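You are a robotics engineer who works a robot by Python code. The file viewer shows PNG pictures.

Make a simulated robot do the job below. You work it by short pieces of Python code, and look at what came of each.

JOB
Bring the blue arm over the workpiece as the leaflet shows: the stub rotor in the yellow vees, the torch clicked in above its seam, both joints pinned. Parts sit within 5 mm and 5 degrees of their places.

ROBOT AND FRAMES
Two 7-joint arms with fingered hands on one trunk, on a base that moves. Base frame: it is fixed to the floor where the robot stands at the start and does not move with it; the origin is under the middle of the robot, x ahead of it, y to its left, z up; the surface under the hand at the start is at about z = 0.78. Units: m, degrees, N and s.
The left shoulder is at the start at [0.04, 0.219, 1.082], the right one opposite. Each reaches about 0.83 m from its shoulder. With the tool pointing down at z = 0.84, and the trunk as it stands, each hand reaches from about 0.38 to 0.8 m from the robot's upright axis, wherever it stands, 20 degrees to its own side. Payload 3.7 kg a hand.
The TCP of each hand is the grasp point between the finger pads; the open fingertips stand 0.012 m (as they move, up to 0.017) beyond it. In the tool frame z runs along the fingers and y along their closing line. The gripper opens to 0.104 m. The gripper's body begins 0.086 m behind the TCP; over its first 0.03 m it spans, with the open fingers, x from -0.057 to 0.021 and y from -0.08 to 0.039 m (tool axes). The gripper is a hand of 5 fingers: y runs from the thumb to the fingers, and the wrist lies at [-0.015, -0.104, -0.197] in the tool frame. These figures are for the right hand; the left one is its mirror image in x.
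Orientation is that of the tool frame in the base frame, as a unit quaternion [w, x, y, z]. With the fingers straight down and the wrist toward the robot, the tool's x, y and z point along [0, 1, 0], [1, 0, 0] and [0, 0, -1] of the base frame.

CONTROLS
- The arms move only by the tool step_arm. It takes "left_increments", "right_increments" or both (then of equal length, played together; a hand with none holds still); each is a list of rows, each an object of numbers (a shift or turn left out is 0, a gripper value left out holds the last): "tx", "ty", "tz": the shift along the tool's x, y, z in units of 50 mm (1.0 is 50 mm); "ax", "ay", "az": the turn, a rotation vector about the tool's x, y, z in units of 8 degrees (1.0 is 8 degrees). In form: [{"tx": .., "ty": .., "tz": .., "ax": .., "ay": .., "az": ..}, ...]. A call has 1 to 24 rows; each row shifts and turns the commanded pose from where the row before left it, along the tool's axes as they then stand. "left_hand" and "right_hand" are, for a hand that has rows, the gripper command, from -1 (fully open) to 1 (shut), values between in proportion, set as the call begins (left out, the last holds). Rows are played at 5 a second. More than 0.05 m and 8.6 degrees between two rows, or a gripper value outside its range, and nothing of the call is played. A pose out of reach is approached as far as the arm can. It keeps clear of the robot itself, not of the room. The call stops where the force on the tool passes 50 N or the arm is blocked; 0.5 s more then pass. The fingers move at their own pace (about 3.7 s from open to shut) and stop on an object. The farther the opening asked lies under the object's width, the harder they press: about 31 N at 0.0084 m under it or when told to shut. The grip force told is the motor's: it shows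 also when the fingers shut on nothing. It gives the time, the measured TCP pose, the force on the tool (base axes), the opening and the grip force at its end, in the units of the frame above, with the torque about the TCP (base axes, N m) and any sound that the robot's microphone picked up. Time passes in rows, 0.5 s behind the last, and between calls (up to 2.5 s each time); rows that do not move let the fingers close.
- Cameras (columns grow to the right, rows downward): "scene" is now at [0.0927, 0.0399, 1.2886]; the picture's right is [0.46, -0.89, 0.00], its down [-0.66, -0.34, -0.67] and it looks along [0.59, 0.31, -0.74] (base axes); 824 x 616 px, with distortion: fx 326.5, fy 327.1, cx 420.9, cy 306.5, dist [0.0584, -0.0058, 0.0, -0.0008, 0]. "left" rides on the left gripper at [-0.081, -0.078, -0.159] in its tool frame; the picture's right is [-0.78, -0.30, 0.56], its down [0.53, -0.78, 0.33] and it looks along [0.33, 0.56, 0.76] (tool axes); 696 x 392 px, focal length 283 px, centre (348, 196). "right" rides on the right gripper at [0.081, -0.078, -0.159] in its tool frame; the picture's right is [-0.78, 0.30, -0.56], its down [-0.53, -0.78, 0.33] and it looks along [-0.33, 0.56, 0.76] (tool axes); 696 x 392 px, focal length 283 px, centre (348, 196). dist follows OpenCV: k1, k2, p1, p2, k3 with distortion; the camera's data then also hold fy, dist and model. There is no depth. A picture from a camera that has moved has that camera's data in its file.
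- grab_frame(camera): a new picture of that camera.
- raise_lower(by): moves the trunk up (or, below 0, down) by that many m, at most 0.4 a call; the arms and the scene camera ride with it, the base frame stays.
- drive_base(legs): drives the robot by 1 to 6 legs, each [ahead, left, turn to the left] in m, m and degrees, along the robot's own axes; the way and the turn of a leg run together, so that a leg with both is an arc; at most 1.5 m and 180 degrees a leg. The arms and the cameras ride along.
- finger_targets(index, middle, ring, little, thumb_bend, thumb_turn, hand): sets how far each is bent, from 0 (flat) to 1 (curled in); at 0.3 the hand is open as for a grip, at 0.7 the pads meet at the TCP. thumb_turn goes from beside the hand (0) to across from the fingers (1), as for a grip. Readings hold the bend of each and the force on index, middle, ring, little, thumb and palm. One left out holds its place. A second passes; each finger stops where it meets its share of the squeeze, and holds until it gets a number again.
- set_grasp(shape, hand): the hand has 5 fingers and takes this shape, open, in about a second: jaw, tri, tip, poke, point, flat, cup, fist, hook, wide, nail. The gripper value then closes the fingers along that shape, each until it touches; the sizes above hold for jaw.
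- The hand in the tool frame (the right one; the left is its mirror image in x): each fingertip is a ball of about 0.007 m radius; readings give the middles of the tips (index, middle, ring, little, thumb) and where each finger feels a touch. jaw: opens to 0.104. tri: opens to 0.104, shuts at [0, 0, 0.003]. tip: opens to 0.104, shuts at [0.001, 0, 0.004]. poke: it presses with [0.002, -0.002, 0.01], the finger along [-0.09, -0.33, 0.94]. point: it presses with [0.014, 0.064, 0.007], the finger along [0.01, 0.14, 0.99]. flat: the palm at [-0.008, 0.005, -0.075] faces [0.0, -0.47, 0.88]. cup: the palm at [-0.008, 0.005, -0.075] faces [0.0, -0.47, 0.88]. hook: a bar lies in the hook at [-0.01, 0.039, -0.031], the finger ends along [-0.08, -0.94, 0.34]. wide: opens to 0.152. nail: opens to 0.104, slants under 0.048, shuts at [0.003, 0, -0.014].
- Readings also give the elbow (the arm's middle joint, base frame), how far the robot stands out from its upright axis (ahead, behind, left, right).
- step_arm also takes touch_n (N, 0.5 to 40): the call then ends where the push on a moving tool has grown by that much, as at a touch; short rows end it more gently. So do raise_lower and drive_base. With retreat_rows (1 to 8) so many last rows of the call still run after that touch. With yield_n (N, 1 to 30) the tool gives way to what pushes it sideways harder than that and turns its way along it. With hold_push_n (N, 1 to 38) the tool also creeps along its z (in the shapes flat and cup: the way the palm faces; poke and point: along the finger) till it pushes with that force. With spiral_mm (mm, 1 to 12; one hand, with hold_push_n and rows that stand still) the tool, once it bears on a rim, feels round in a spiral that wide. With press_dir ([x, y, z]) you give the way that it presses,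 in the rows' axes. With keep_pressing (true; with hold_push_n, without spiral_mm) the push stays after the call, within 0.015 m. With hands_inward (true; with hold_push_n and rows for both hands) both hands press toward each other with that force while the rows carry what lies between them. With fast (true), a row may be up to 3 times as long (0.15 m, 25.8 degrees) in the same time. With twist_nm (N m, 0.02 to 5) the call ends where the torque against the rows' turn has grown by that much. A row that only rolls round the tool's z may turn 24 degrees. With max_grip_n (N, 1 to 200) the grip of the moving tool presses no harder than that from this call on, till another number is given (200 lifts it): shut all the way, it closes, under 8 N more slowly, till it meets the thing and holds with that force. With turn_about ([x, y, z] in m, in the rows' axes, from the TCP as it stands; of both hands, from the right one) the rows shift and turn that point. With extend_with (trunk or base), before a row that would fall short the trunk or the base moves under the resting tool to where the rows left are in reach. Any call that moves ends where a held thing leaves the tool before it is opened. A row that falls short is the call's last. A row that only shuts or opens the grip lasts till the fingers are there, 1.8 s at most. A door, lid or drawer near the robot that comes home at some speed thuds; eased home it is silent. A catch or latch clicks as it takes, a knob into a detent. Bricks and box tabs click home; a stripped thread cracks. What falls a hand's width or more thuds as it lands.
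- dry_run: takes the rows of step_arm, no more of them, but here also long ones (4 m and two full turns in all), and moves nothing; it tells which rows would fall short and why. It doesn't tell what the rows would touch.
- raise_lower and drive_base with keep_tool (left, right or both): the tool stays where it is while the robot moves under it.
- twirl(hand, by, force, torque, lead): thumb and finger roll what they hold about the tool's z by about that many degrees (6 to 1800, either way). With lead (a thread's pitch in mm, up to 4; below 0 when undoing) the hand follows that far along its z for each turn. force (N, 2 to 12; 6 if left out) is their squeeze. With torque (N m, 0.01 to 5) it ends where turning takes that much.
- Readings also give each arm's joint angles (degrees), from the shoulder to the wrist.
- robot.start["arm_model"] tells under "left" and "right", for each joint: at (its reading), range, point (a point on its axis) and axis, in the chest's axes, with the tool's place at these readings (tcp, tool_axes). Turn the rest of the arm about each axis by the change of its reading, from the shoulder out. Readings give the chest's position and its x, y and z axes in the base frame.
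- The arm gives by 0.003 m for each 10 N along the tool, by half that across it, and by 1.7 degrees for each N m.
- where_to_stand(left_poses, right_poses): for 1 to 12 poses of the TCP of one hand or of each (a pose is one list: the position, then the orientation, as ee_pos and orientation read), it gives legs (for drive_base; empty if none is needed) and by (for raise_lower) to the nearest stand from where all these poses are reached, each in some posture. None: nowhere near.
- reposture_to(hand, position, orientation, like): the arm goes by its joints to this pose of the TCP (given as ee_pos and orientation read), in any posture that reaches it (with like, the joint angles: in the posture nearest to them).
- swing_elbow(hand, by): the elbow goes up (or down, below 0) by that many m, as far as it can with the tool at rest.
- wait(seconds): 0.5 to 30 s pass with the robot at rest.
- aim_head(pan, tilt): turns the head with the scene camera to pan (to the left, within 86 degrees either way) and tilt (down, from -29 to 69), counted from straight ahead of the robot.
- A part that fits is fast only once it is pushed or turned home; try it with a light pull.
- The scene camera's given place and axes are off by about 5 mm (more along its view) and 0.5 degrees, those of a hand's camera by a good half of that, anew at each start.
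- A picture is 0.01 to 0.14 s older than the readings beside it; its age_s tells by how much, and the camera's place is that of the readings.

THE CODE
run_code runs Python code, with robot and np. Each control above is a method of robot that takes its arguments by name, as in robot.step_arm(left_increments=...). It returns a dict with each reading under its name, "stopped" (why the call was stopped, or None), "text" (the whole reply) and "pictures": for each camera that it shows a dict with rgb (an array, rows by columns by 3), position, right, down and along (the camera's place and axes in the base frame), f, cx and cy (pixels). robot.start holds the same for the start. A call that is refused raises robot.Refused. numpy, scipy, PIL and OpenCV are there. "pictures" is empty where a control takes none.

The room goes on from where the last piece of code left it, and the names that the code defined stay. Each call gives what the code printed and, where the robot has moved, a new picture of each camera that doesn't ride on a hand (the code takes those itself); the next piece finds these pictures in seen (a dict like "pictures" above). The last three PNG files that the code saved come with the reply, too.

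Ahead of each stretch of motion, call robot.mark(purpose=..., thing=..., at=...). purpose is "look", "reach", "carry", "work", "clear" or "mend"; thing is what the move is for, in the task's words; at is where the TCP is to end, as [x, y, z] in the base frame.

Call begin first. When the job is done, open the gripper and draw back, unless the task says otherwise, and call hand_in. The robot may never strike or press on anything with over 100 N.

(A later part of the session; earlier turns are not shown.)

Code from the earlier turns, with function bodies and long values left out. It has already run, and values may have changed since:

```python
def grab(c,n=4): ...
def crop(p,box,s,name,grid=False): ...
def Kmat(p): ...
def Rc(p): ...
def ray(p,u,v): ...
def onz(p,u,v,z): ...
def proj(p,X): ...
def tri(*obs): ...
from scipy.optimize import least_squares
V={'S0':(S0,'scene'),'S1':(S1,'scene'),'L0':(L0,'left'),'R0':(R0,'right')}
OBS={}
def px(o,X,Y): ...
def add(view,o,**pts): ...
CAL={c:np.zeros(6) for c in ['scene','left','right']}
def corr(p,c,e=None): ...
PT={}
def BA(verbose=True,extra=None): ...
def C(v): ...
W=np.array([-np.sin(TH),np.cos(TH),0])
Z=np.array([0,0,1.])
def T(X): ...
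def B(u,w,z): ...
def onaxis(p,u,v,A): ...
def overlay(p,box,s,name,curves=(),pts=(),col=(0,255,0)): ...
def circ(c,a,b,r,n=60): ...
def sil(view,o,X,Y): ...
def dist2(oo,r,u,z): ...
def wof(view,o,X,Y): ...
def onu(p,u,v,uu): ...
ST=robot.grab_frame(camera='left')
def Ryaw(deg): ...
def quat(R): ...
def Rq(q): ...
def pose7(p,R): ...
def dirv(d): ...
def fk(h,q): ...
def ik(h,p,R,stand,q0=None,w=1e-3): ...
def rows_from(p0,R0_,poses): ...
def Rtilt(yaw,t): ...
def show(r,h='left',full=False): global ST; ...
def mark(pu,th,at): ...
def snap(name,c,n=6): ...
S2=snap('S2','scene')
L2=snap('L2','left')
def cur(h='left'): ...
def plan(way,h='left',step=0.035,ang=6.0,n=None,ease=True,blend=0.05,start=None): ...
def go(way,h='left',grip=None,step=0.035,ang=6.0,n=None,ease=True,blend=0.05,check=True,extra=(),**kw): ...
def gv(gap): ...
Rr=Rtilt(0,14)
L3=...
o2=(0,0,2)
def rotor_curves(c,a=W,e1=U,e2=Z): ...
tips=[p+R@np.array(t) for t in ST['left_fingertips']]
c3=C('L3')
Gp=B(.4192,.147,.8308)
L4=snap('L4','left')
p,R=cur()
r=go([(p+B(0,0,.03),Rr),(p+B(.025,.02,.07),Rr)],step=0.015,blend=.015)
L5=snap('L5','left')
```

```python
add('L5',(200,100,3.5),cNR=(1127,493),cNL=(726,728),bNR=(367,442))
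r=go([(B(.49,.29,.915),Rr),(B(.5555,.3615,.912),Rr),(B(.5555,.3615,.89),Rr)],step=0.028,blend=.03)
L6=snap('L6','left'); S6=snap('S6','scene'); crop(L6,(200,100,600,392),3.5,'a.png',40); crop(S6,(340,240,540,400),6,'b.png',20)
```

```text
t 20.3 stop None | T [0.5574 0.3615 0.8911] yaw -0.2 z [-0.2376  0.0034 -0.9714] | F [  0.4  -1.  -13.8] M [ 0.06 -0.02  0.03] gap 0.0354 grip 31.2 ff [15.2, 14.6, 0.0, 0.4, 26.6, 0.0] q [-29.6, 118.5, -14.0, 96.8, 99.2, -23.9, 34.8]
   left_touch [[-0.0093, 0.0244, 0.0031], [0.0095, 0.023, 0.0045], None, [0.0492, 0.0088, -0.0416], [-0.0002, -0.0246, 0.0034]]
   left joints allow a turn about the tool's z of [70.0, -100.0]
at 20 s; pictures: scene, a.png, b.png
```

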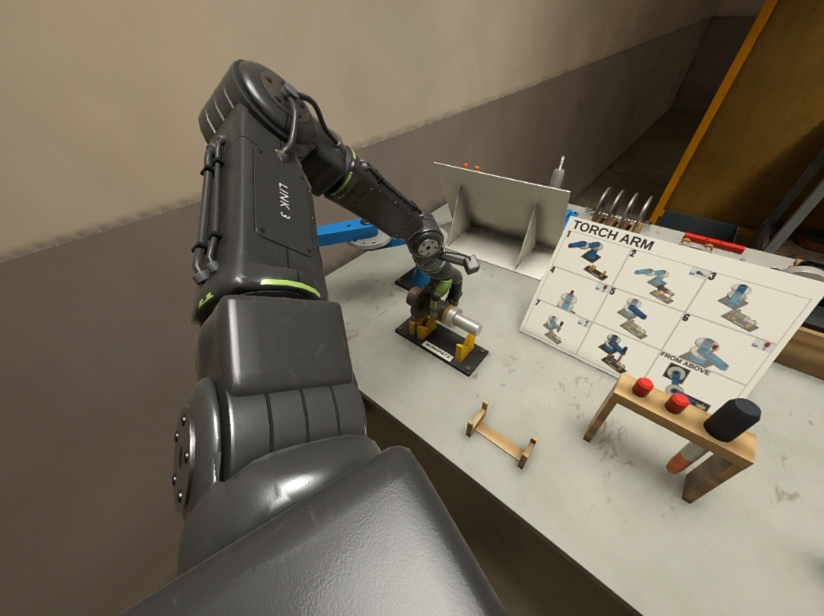

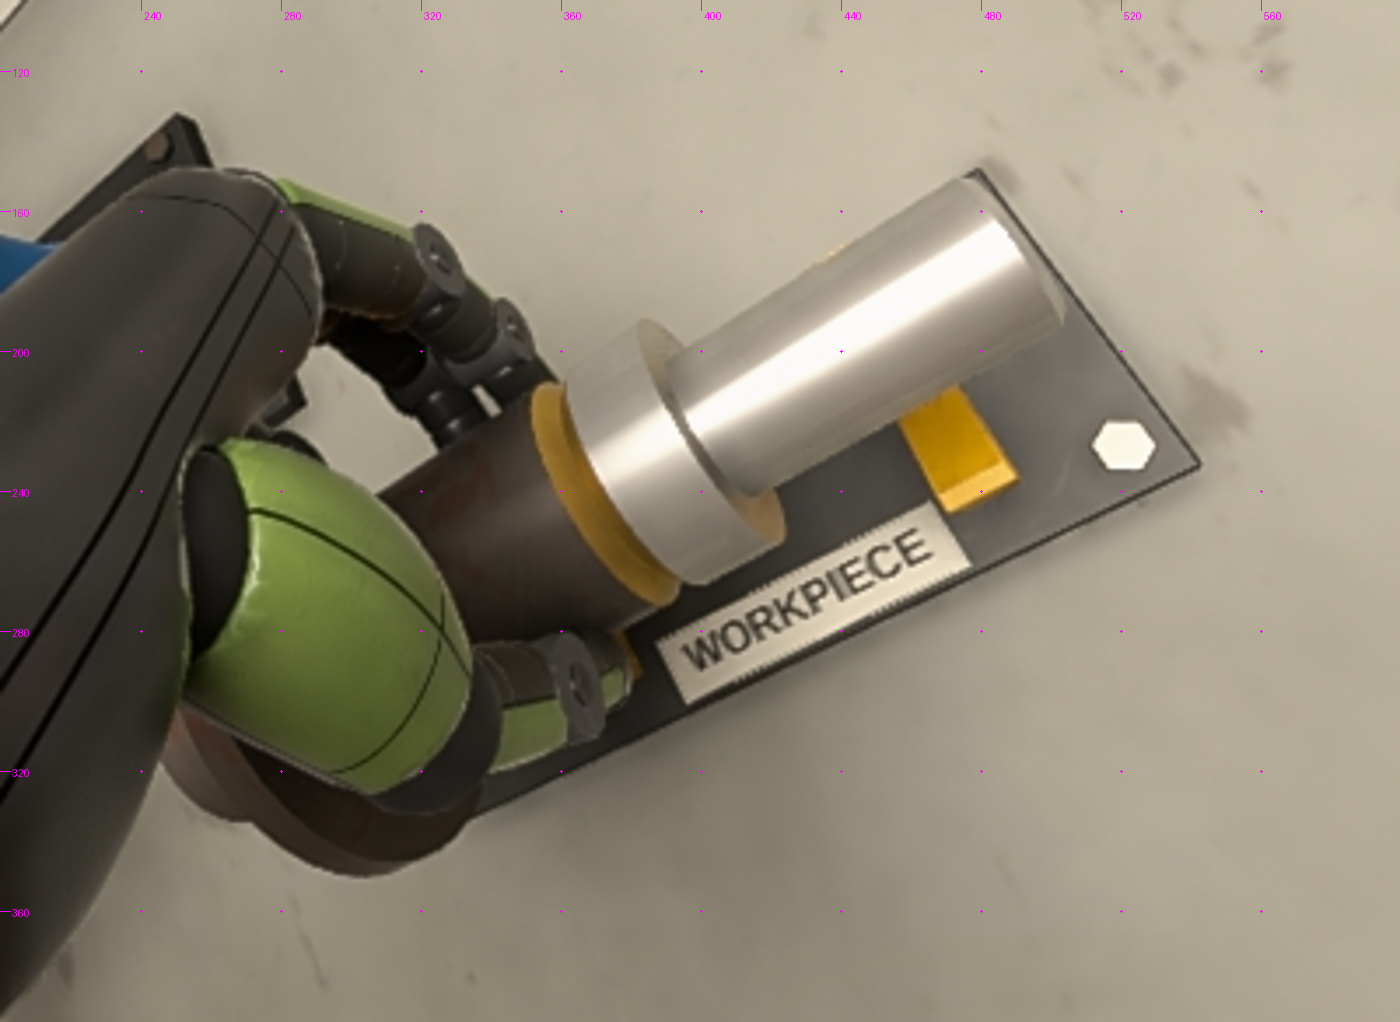

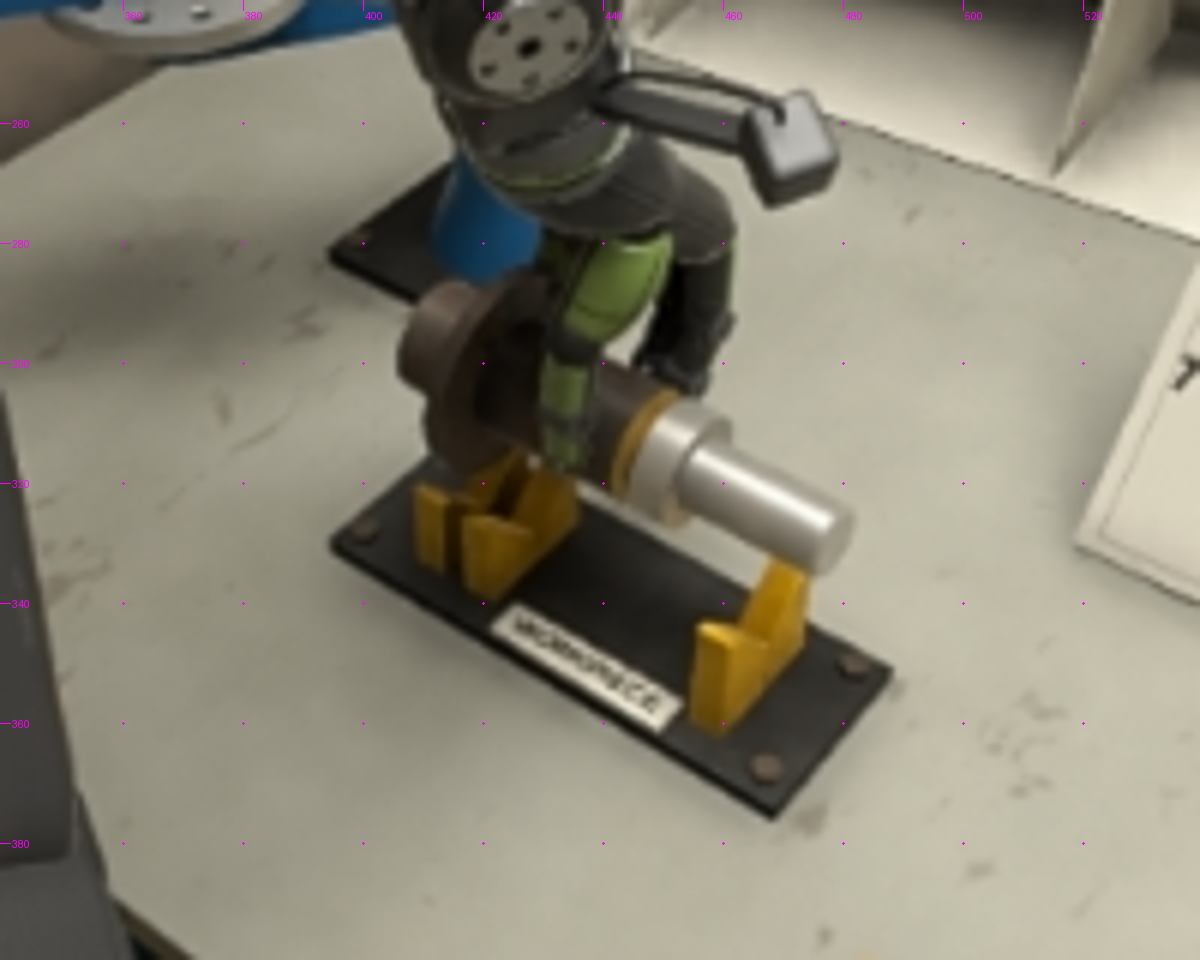

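```python
add('L6',(200,100,3.5),bNR=(1124,445),v3N=(979,485),labNL=(687,705),labNR=(972,567),labFL=(655,643),labFR=(931,501))
add('S6',(340,240,6),bNR=(766,767),bFR=(853,663),v3N=(716,627),v2N=(484,521),v1N=(433,491),labNL=(489,627),labNR=(660,730),labFL=(516,604),labFR=(684,707))
add('S0',(215,250,11),labNL=(556,595),labNR=(1003,640),labFL=(599,525),labFR=(1036,566),v1N=(287,360))
add('L0',(330,170,5),labNL=(372,727),labNR=(521,566),labFL=(339,688),labFR=(487,530))
FT=[('left',np.array([-0.0083, 0.0441, 0.0035]),px((300,170,6),273,157)),('left',np.array([0.0093, 0.0445, 0.0042]),px((300,170,6),169,227))]
# nominal left camera in tool frame
p,R=cur(); LC=dict(L6); LC['position']=R.T@(L6['position']-p)
for k in ('right','down','along'): LC[k]=R.T@L6[k]
print({k:LC[k] for k in ('position','right','down','along')})
def fproj(p,X):
    c=(np.atleast_2d(X)-p['position'])@Rc(p); x=c[:,0]/c[:,2]; y=c[:,1]/c[:,2]
    if 'dist' in p:
        k1,k2,p1,p2,k3=p['dist']; r2=x*x+y*y; g=1+k1*r2+k2*r2*r2
        x,y=x*g+2*p1*x*y+p2*(r2+2*x*x),y*g+p1*(r2+2*y*y)+2*p2*x*y
    return np.c_[p['f']*x+p['cx'],p.get('fy',p['f'])*y+p['cy']]
VE={}
def C(v): return corr(corr(*V[v]),None,VE.get(v,np.zeros(6)))
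def BA(only=None):
    from scipy.sparse import lil_matrix
    names=[k for k in OBS if len(OBS[k])>1 and set(OBS[k])!={'S0','S1'}]
    views=[v for v in V if any(v in OBS[k] for k in names)]
    X0=[PT[k] if k in PT else tri(*[(C(v),*uv) for v,uv in OBS[k].items()])[0] for k in names]
    cams=['scene','left','right']
    sig={'scene':np.array([.003,.003,.005,.005,.005,.005]),'left':np.array([.002,.002,.003,.003,.003,.003])}; sig['right']=sig['left']
    sv=np.array([.0006]*3+[.002]*3); nv=len(views)
    idx={v:[i for i,k in enumerate(names) if v in OBS[k]] for v in views}; uvs={v:np.array([OBS[names[i]][v] for i in idx[v]]) for v in views}
    def f(x):
        E={c:x[6*i:6*i+6] for i,c in enumerate(cams)}; ve=x[18:18+6*nv].reshape(-1,6); X=x[18+6*nv:].reshape(-1,3); res=[]
        for v,e in zip(views,ve):
            p,c=V[v]; res.append(((fproj(corr(p,c,E[c]+e),X[idx[v]])-uvs[v])/0.4).ravel()); res.append(e/sv)
        for c in cams: res.append(E[c]/sig[c])
        lc=corr(LC,'left',E['left'])
        for c,t,uv in FT: res.append((fproj(lc,t)[0]-uv)/1.2)
        return np.concatenate(res)
    s=least_squares(f,np.r_[np.concatenate([CAL[c] for c in cams]),np.concatenate([VE.get(v,np.zeros(6)) for v in views]),np.ravel(X0)],x_scale=.01,loss='soft_l1',f_scale=2,max_nfev=12)
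    for i,c in enumerate(cams): CAL[c]=s.x[6*i:6*i+6]
    for v,e in zip(views,s.x[18:18+6*nv].reshape(-1,6)): VE[v]=e
    for k,X in zip(names,s.x[18+6*nv:].reshape(-1,3)):
        PT[k]=X
        if only is None or k in only: print(k,T(X),{v:round(float(np.linalg.norm(proj(C(v),X)-uv)),1) for v,uv in OBS[k].items()})
    print(CAL)
BA()
print(VE)
c=p+R@np.array([.052,0,0])
def vee(w,u=.5548,zt=.8322,zb=.808): return np.array([B(u-.031,w,.791),B(u-.031,w,zt),B(u-.026,w,zt),B(u,w,zb),B(u+.026,w,zt),B(u+.031,w,zt),B(u+.031,w,.791)])
cv=rotor_curves(c,R[:,0],R[:,1],R[:,2])+[vee(.4135+d) for d in (-.0205,-.0055,.0055,.0205)]
overlay(C('L6'),(220,130,560,370),4.5,'a.png',cv); overlay(C('S6'),(385,270,500,385),10,'b.png',cv)
```

```text
{'position': array([-0.0813, -0.08  , -0.1589]), 'right': array([-0.7762, -0.294 ,  0.5577]), 'down': array([ 0.5335, -0.7776,  0.3329]), 'along': array([0.3358, 0.5559, 0.7603])}
pin1 [ 0.5502 -0.0317  0.9651] {'S0': 0.2, 'S1': 0.4, 'L0': 0.3, 'R0': 0.2, 'L2': 0.2}
pin2 [ 0.5502 -0.0769  0.965 ] {'S0': 0.5, 'S1': 0.6, 'L0': 0.3, 'R0': 0.2, 'L2': 0.3}
torch [ 0.5507 -0.1327  1.0024] {'S0': 0.4, 'R0': 1.0, 'L2': 0.8}
rNL [ 0.5255 -0.0019  0.9386] {'S0': 0.6, 'S1': 0.4, 'L0': 0.1, 'R0': 0.2, 'L2': 0.3}
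rFL [ 0.5762 -0.0022  0.9375] {'S0': 0.0, 'S1': 0.5, 'L0': 0.2, 'R0': 0.5, 'L2': 0.8}
rNR [ 0.526  -0.1725  0.9366] {'S0': 0.1, 'S1': 0.4, 'L0': 0.1, 'R0': 0.4, 'L2': 0.5}
rFR [ 0.5747 -0.1724  0.9381] {'S0': 0.3, 'S1': 0.3, 'R0': 0.2}
fNL [ 0.5267 -0.0023  0.7788] {'S0': 0.5, 'S1': 0.1, 'L0': 0.2, 'R0': 0.2, 'L3': 0.4, 'L2': 0.6}
fNR [ 0.5257 -0.1713  0.7782] {'S0': 0.2, 'S1': 0.1, 'R0': 0.0}
lBL [0.7159 0.2211 0.7827] {'S0': 0.7, 'S1': 0.5, 'L0': 0.1, 'R0': 0.3, 'L3': 0.1, 'L2': 0.8}
bFR [0.5896 0.2583 0.7927] {'S0': 0.5, 'S1': 0.2, 'L0': 0.4, 'L2': 0.3, 'S6': 0.5}
bNR [0.5226 0.2582 0.7943] {'S0': 0.1, 'S1': 0.1, 'L0': 0.3, 'L2': 0.2, 'L5': 0.2, 'L6': 0.2, 'S6': 0.3}
lBR [ 0.7204 -0.2035  0.7727] {'L0': 0.3, 'R0': 0.4}
cNR [0.4025 0.0691 0.8283] {'R0': 0.1, 'L0': 0.3, 'S0': 0.1, 'L3': 0.2, 'L2': 0.3, 'L4': 0.1, 'L5': 0.2}
cFR [0.4398 0.0689 0.8275] {'R0': 0.1, 'L0': 0.1, 'L3': 0.1, 'L2': 0.4, 'L4': 0.1}
cNL [0.3942 0.1742 0.8286] {'L0': 0.1, 'S0': 0.0, 'L2': 0.3, 'L5': 0.2}
e_h1 [0.5704 0.5806 0.9849] {'S1': 0.1, 'L0': 0.2, 'S0': 0.1, 'L2': 0.2}
e_h2 [0.5538 0.5985 0.9848] {'S1': 0.2, 'L0': 0.2, 'S0': 0.1, 'L2': 0.2}
v2N [0.5273 0.4023 0.8334] {'S0': 0.4, 'L0': 0.9, 'S6': 0.5}
v2F [0.5845 0.4021 0.8331] {'S0': 0.1, 'L0': 0.1}
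v3N [0.5272 0.2881 0.8454] {'S0': 0.1, 'L0': 1.4, 'L6': 0.4, 'S6': 1.1}
v3F [0.5846 0.288  0.8445] {'S0': 0.0, 'L0': 0.0}
v1F [0.585  0.4286 0.8329] {'S0': 0.2, 'L0': 0.2}
d_h1 [0.6996 0.5087 0.9435] {'L3': 0.0, 'S1': 0.1, 'S0': 0.1}
d_h2 [0.6883 0.5257 0.9435] {'L3': 0.0, 'S1': 0.1, 'S0': 0.1}
labNL [0.5136 0.3877 0.7911] {'L6': 0.1, 'S6': 0.2, 'S0': 0.2, 'L0': 0.3}
labNR [0.5132 0.3025 0.7908] {'L6': 0.3, 'S6': 0.3, 'S0': 0.4, 'L0': 0.1}
labFL [0.5321 0.3882 0.7905] {'L6': 0.1, 'S6': 0.3, 'S0': 0.1, 'L0': 0.3}
labFR [0.5315 0.3025 0.7902] {'L6': 0.1, 'S6': 0.8, 'S0': 0.5, 'L0': 0.2}
v1N [0.534  0.4341 0.8266] {'S6': 0.2, 'S0': 0.1}
{'scene': array([ 0.0014,  0.0002,  0.002 ,  0.003 , -0.0072,  0.0051]), 'left': array([-0.0002, -0.0029, -0.0027, -0.0002,  0.0018, -0.0031]), 'right': array([ 0.0013, -0.0012, -0.0001, -0.0023,  0.0029, -0.0001])}
{'S0': array([ 0.    ,  0.0002, -0.0001, -0.0004, -0.0009,  0.0012]), 'S1': array([ 0.    , -0.0002,  0.0001,  0.0005, -0.    ,  0.0002]), 'L0': array([ 0.0003,  0.0006,  0.0004, -0.0013,  0.0007,  0.0006]), 'R0': array([ 0.0001, -0.0001, -0.    , -0.001 ,  0.0012, -0.    ]), 'L2': array([-0.    , -0.0002, -0.0004, -0.0006,  0.0014, -0.0001]), 'L3': array([-0.0002,  0.0001, -0.    , -0.0001, -0.0012, -0.0005]), 'L4': array([-0.0001,  0.0001,  0.0002, -0.0002, -0.0003,  0.0001]), 'L5': array([ 0.    , -0.0002, -0.0002,  0.0001,  0.0001, -0.0005]), 'L6': array([ 0.0002, -0.0003, -0.    ,  0.0013,  0.0006, -0.0009]), 'S6': array([ 0.    , -0.    , -0.0001,  0.0003, -0.0001, -0.0006])}
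at 20 s; pictures: a.png, b.png
```

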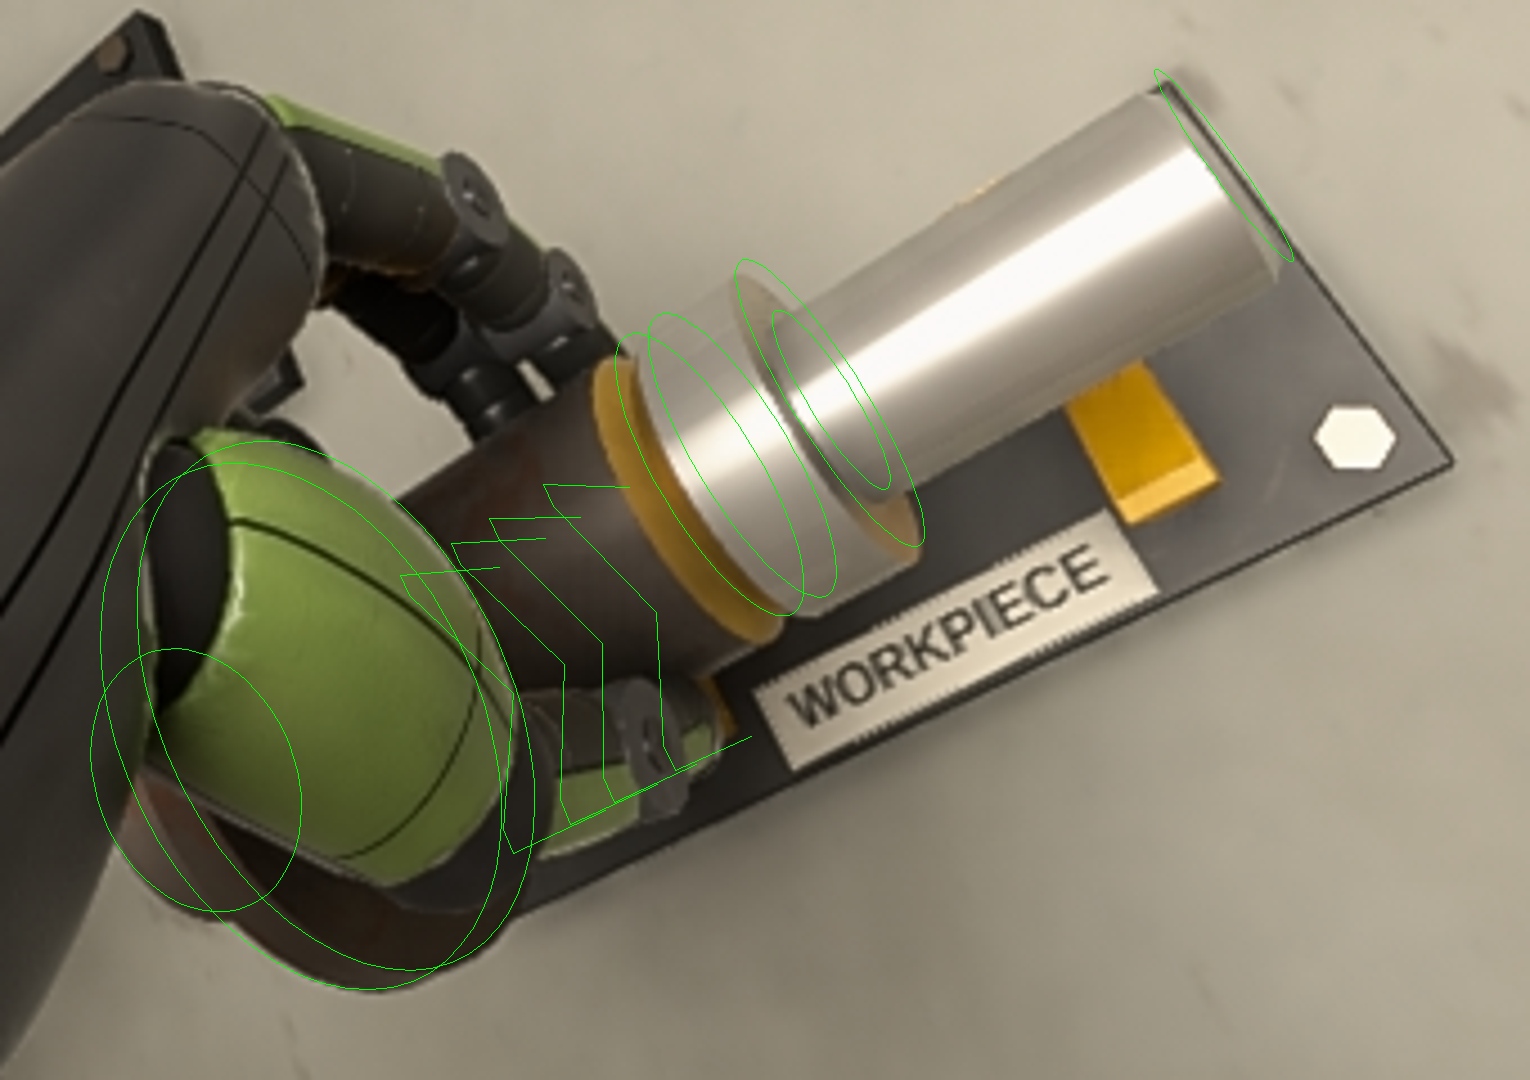

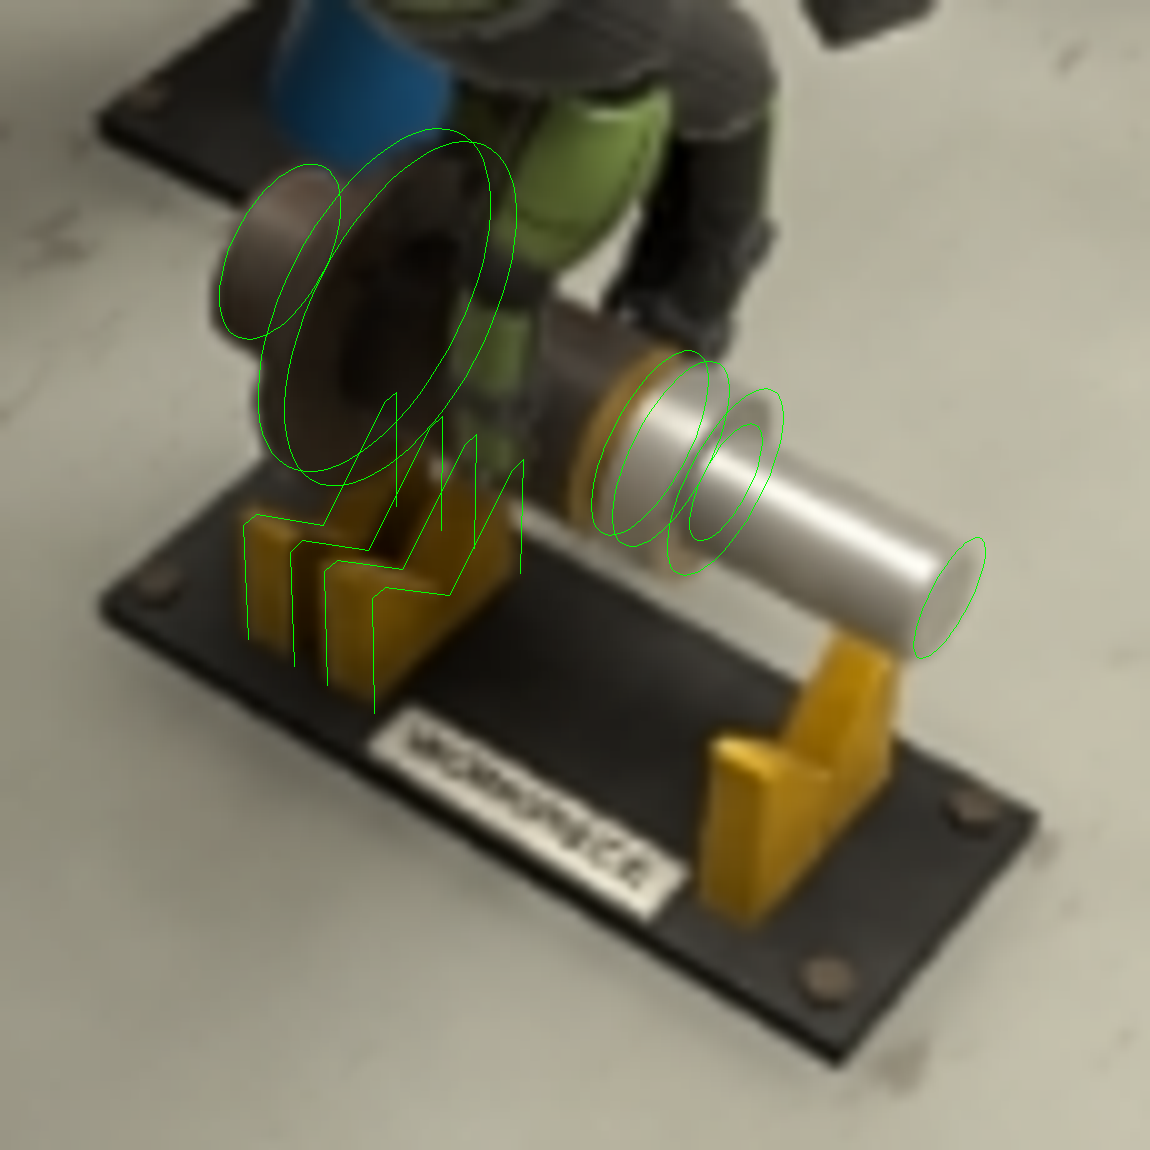

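```python
LOG=[]
def camoff():
    q=robot.grab_frame(camera='left')['pictures']['left']; p,R=cur(); o=R.T@(q['position']-p); LOG.append((o,R.T@Rc(q))); return o
camoff()
mark('carry','stub rotor',B(.5574,.3625,.84))
r=go([(B(.5574,.3625,.88),Rr),(B(.5574,.3625,.835),Rr)],step=0.005,touch_n=9)
print(camoff())
L7=snap('L7','left'); S7=snap('S7','scene'); crop(L7,(200,100,600,392),3.5,'a.png',40); crop(S7,(385,270,500,385),9,'b.png',20)
for v in ('S2','S6','S7'): print(V[v][0]['position'],V[v][0]['along'])
```

```text
t 23.6 stop stopped in row 14 (left hand): the force on the tool changed by as much as was asked; the commanded pose now lies on the row's line, as far along as the tool got | T [0.5568 0.3611 0.8415] yaw -0.3 z [-0.2499 -0.0028 -0.9683] | F [ -0.6   0.5 -10.9] M [ 0.01 -0.03 -0.08] gap 0.0351 grip 31.0 ff [15.5, 15.2, 0.0, 0.2, 28.8, 0.1] q [-43.7, 118.0, -7.7, 92.7, 97.1, -17.7, 37.6]
   left_touch [[-0.0082, 0.0229, 0.0041], [0.009, 0.0228, 0.0041], None, None, [-0.0002, -0.0254, 0.0026]]
   left joints allow a turn about the tool's z of [0.0, 0.0]
   stopped in row 14 (left hand) the force on the tool changed by as much as was asked; the commanded pose now lies on the row's line, as far along as the tool got
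[-0.0806 -0.0805 -0.1598]
[0.067  0.0757 1.4073] [ 0.3924  0.6283 -0.6718]
[0.069  0.0761 1.4071] [ 0.3914  0.628  -0.6726]
[0.0685 0.0754 1.4074] [ 0.3917  0.6284 -0.6721]
at 24 s; pictures: scene, a.png, b.png
```

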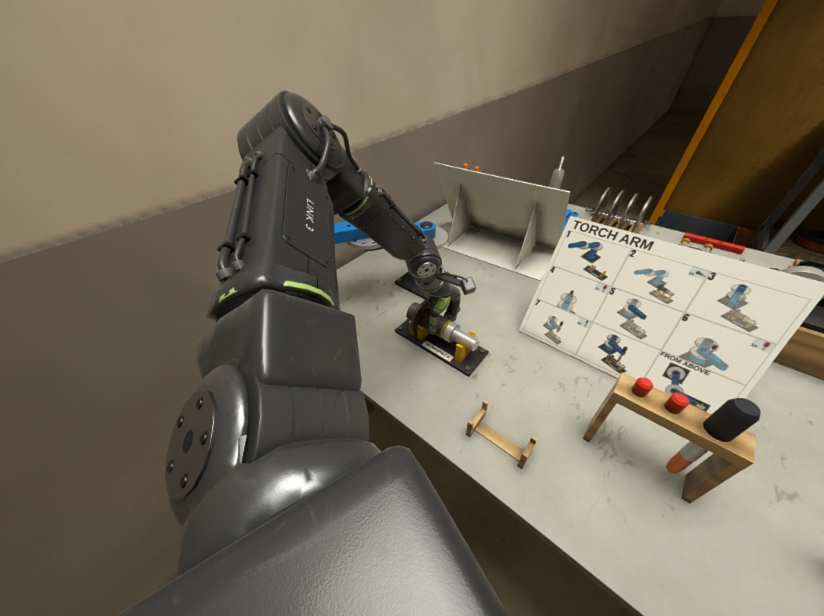

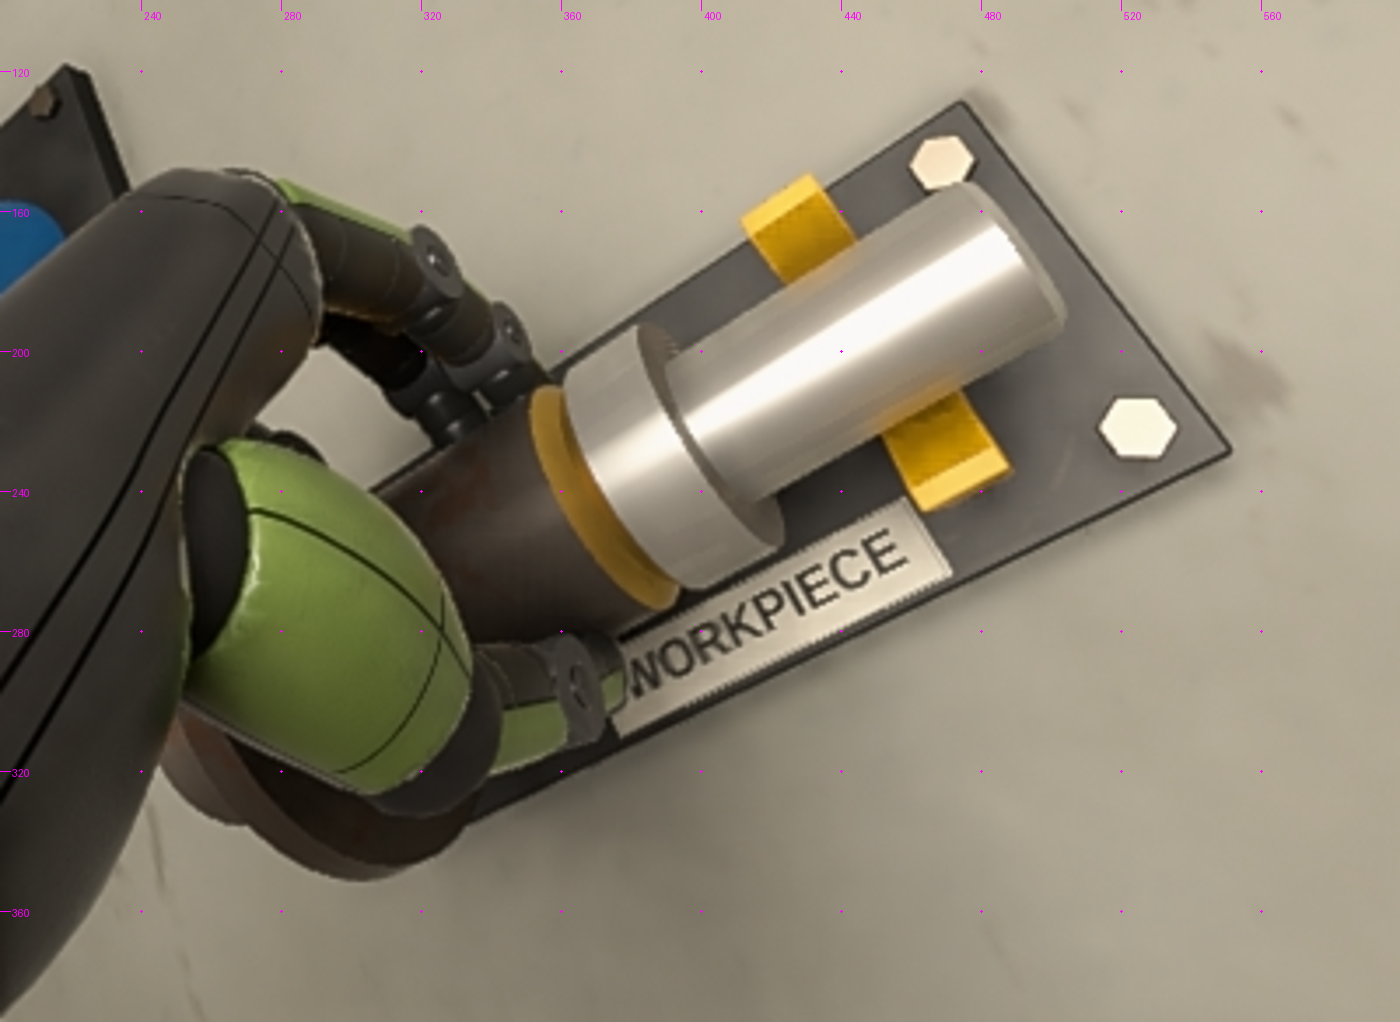

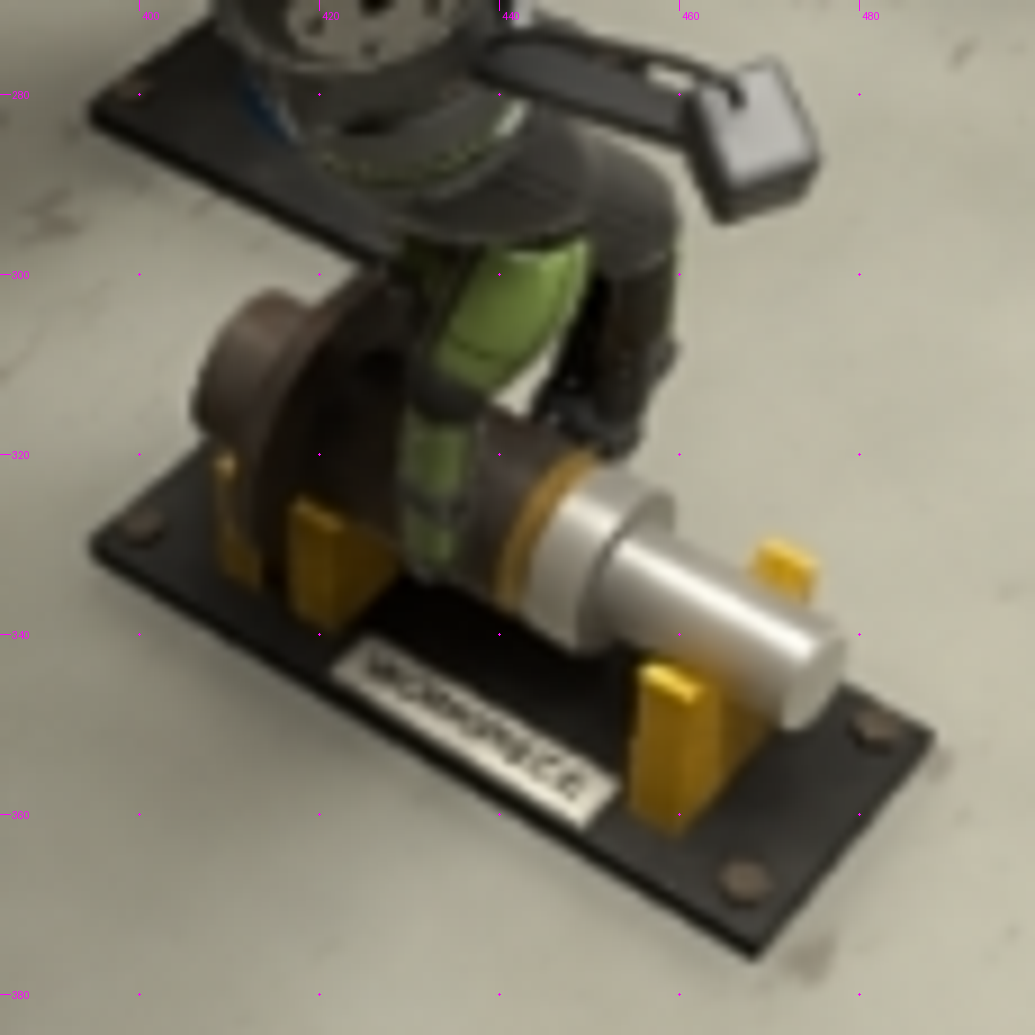

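```python
add('L7',(200,100,3.5),bNR=(1138,427),bFR=(942,162),v3N=(965,481),v3F=(779,205),labNL=(619,738),labNR=(954,574),labFR=(906,498))
p,R=cur()
mark('clear','stub rotor',B(.56,.36,.96))
go([(p-0.0025*Z,R)],n=4,ease=False,grip=gv(0.072),check=False)
p,R=cur()
go([(p-0.05*R[:,2]-0.002*W,R),(B(.55,.37,1.0),Rtilt(10,5))],step=0.03)
print(camoff())
L8=snap('L8','left'); S8=snap('S8','scene'); crop(L8,(0,0,696,392),2,'a.png',40); crop(S8,(385,270,500,385),9,'b.png',20); crop(S2,(285,200,470,310),8,'c.png',20)
```

```text
t 25.5 stop None | T [0.5559 0.3605 0.8404] yaw -0.3 z [-0.2438 -0.001  -0.9698] | F [-0.7 -2.1  2.1] M [ 0.14 -0.03 -0.04] gap 0.0721 grip 0.0 ff [0.0, 0.0, 0.0, 2.4, 0.0, 0.0] q [-44.7, 118.5, -7.4, 92.5, 96.3, -17.0, 38.8]
   left_touch [None, None, None, [0.0464, 0.0123, -0.0411], None]
   left joints allow a turn about the tool's z of [0.0, 0.0]
t 28.1 stop None | T [0.5498 0.3708 0.9976] yaw 10.3 z [-0.0865 -0.0183 -0.9961] | F [-0.2  0.2  0.2] M [-0.01 -0.04 -0.01] gap 0.0721 grip 0.0 ff [0.1, 0.0, 0.0, 0.1, 0.0, 0.0] q [-8.6, 132.3, -30.3, 107.9, 96.3, -20.7, 52.3]
   left joints allow a turn about the tool's z of [120.0, -170.0]
[-0.0799 -0.0783 -0.1594]
at 28 s; pictures: scene, a.png, b.png, c.png
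```

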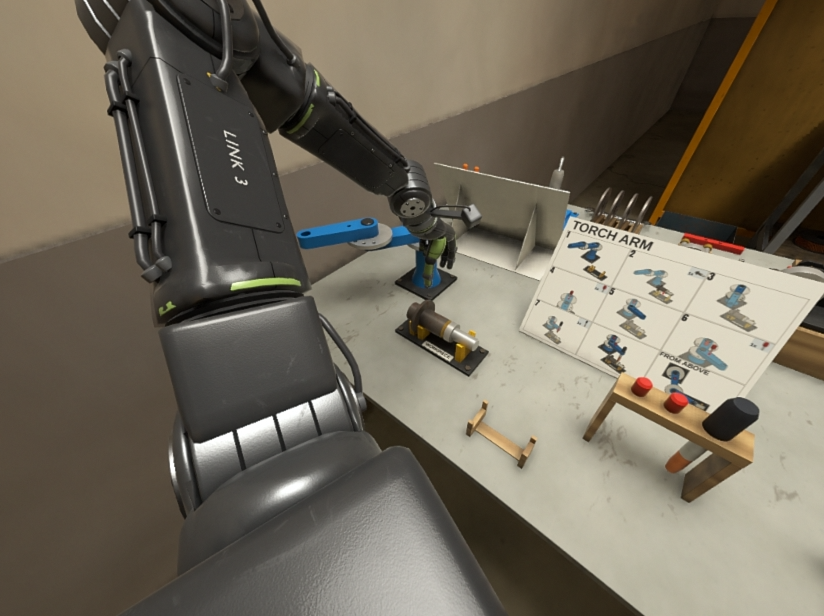

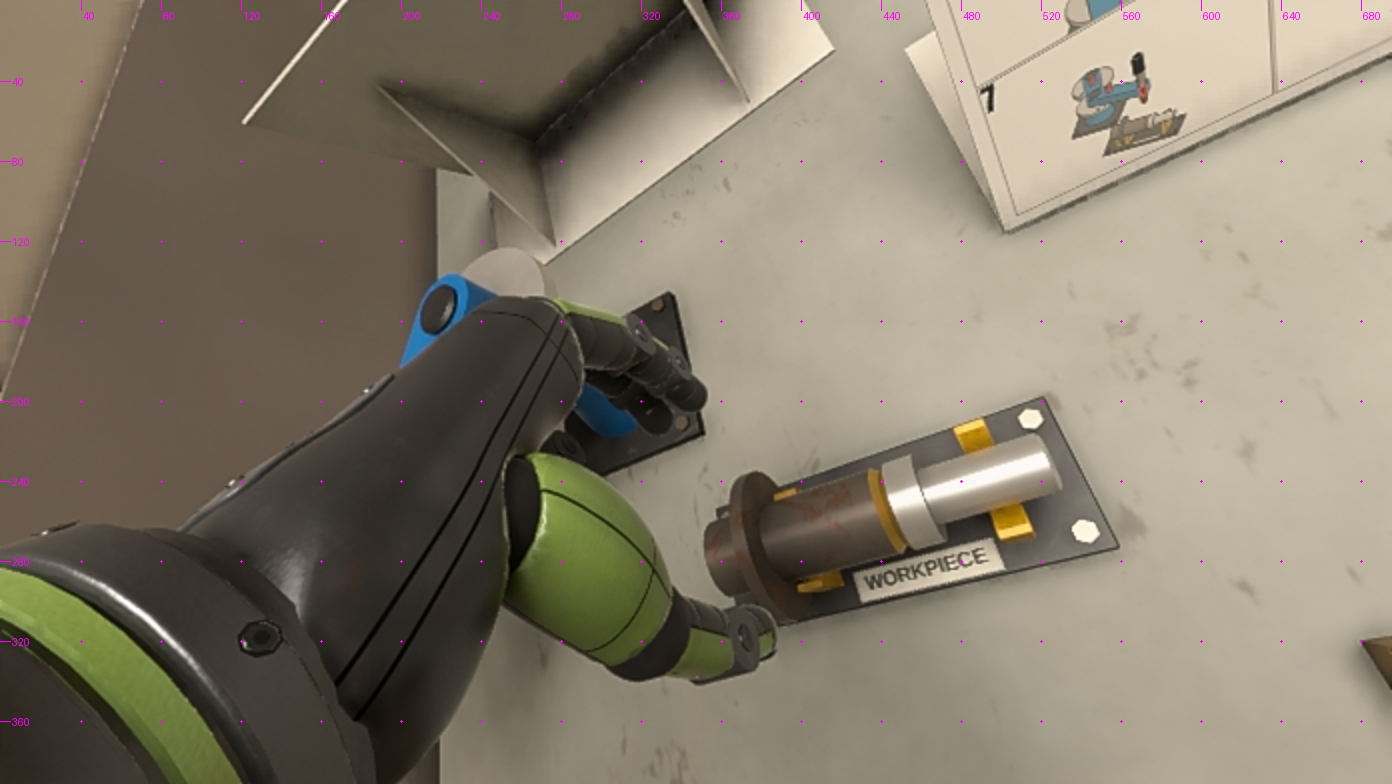

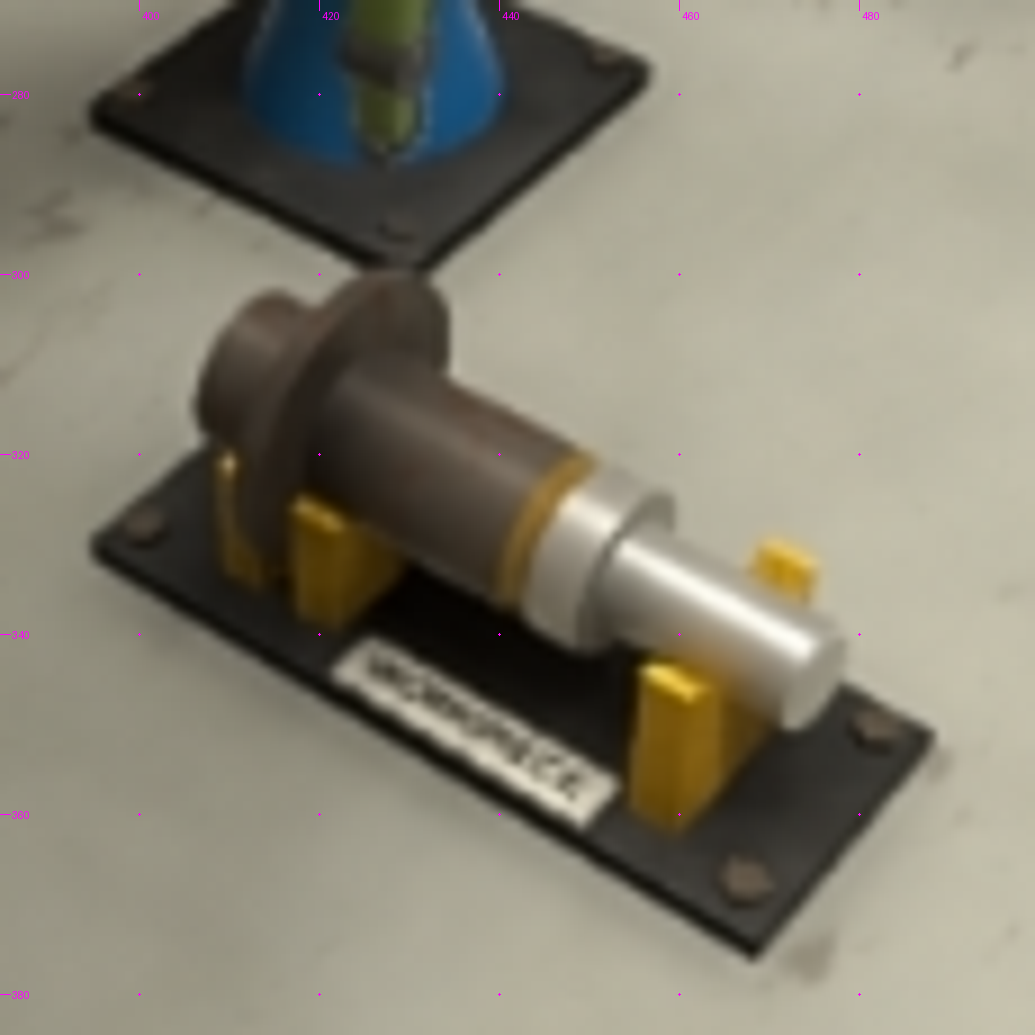

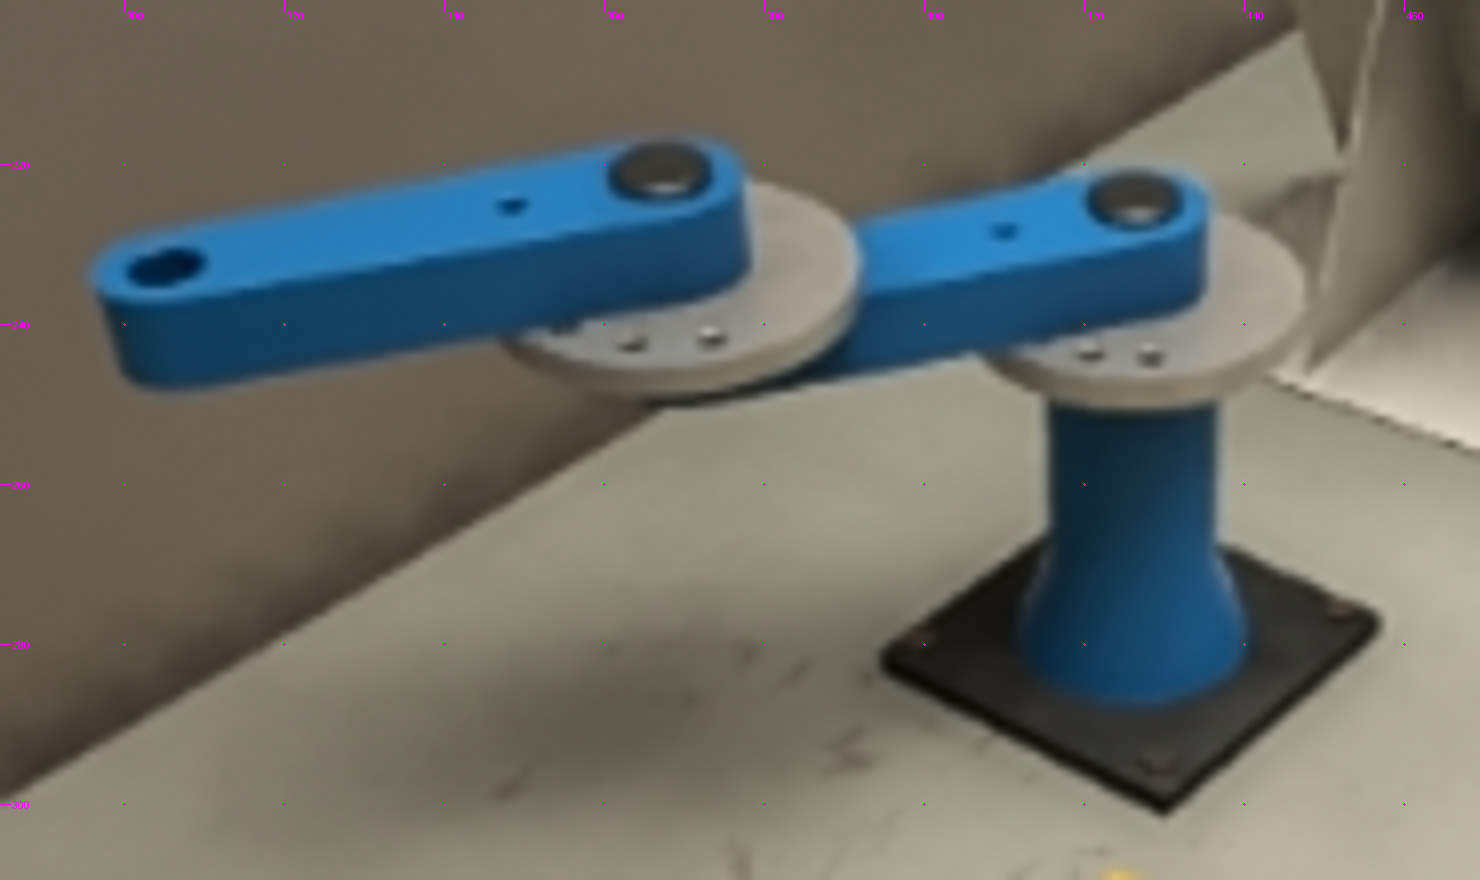

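```python
add('L8',o2,bNR=(1086,531),bFR=(1031,418.5),lBL=(1006,233),aFR=(657.5,305),aNR=(681,423),cap1=(437.5,309),labNL=(860,603),labNR=(1005,570))
add('L7',(200,100,3.5),aFR=(41,101)); add('L6',(200,100,3.5),aFR=(157,147)); add('L3',o2,aFR=(310,328))
add('S2',(285,200,8),aFR=(1339,608),aNR=(1157,761),aNL=(920,636),cap1=(1135,197),cap2=(661,168),h1=(1004,232),h2=(512,206),th=(166,266),e_h1=(711,338),e_h2=(633,343),d_h1=(1149,355),d_h2=(1089,352))
add('S1',(275,160,8),aFR=(1437,680),aNR=(1243,833),aNL=(986,710),cap1=(1217,188),cap2=(693,126),h1=(1075,223),h2=(529,161),th=(142,214))
add('S0',(0,130,3.4),aFR=(941,312),aNR=(870,406),cap1=(706,98),cap2=(350,120),h1=(630,131),h2=(238,160))
add('L2',o2,cap2=(540,734))
BA(['aFR','aNR','aNL','cap1','cap2','h1','h2','th','e_h1','e_h2','d_h1','d_h2','bNR','bFR','v3N','v3F'])
for v in ('S1','S2'):
    print(v,[ (k,T(onz(C(v),*OBS[k][v],z))) for k,z in [('aNL',PT['aFR'][2]),('h1',.975),('h2',1.016),('th',1.016)]])
crop(L8,(190,115,290,195),10,'a.png',10); crop(L2,(245,310,325,392),10,'b.png',10); crop(L3,(0,145,100,275),8,'c.png',10)
```

```text
bFR [0.5886 0.2578 0.7935] {'S0': 0.7, 'S1': 0.1, 'L0': 0.3, 'L2': 0.2, 'S6': 0.6, 'L7': 0.1, 'L8': 0.2}
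bNR [0.5221 0.2581 0.7943] {'S0': 0.1, 'S1': 0.2, 'L0': 0.2, 'L2': 0.2, 'L5': 0.2, 'L6': 0.2, 'S6': 0.4, 'L7': 0.0, 'L8': 0.4}
e_h1 [0.5698 0.5811 0.9845] {'S1': 0.1, 'L0': 0.2, 'S0': 0.1, 'L2': 0.2, 'S2': 0.0}
e_h2 [0.5532 0.5989 0.9843] {'S1': 0.2, 'L0': 0.2, 'S0': 0.3, 'L2': 0.2, 'S2': 0.2}
v3N [0.5265 0.288  0.8454] {'S0': 0.1, 'L0': 1.4, 'L6': 0.7, 'S6': 1.2, 'L7': 0.3}
v3F [0.5832 0.2884 0.8446] {'S0': 0.3, 'L0': 0.4, 'L7': 0.2}
d_h1 [0.6989 0.5094 0.9431] {'L3': 0.0, 'S1': 0.1, 'S0': 0.0, 'S2': 0.1}
d_h2 [0.6876 0.5263 0.9432] {'L3': 0.1, 'S1': 0.1, 'S0': 0.1, 'S2': 0.2}
aFR [0.7906 0.4853 0.7962] {'L8': 0.1, 'L7': 0.2, 'L6': 0.0, 'L3': 0.0, 'S2': 0.2, 'S1': 0.2, 'S0': 0.1}
aNR [0.6763 0.4875 0.7928] {'L8': 0.2, 'S2': 0.1, 'S1': 0.5, 'S0': 0.3}
cap1 [0.7291 0.5389 0.9785] {'L8': 0.2, 'S2': 0.1, 'S1': 0.2, 'S0': 0.1}
aNL [0.6807 0.606  0.7918] {'S2': 0.0, 'S1': 0.0}
cap2 [0.5944 0.6219 1.0179] {'S2': 0.0, 'S1': 0.2, 'S0': 0.2, 'L2': 0.1}
h1 [0.6888 0.5631 0.9751] {'S2': 0.0, 'S1': 0.1, 'S0': 0.0}
h2 [0.5519 0.6434 1.0159] {'S2': 0.0, 'S1': 0.1, 'S0': 0.1}
th [0.4655 0.6987 1.014 ] {'S2': 0.0, 'S1': 0.0}
{'scene': array([ 0.0015,  0.0002,  0.0017,  0.0027, -0.0076,  0.004 ]), 'left': array([-0.0005, -0.0029, -0.0031, -0.0005,  0.0031, -0.0041]), 'right': array([ 0.0014, -0.0013, -0.0002, -0.0022,  0.0025, -0.0012])}
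S1 [('aNL', array([0.6756, 0.601 , 0.7962])), ('h1', array([0.6888, 0.563 , 0.975 ])), ('h2', array([0.5514, 0.6429, 1.016 ])), ('th', array([0.4628, 0.6942, 1.016 ]))]
S2 [('aNL', array([0.6764, 0.602 , 0.7962])), ('h1', array([0.6889, 0.5633, 0.975 ])), ('h2', array([0.5516, 0.6432, 1.016 ])), ('th', array([0.4638, 0.6954, 1.016 ]))]
at 28 s; pictures: a.png, b.png, c.png
```

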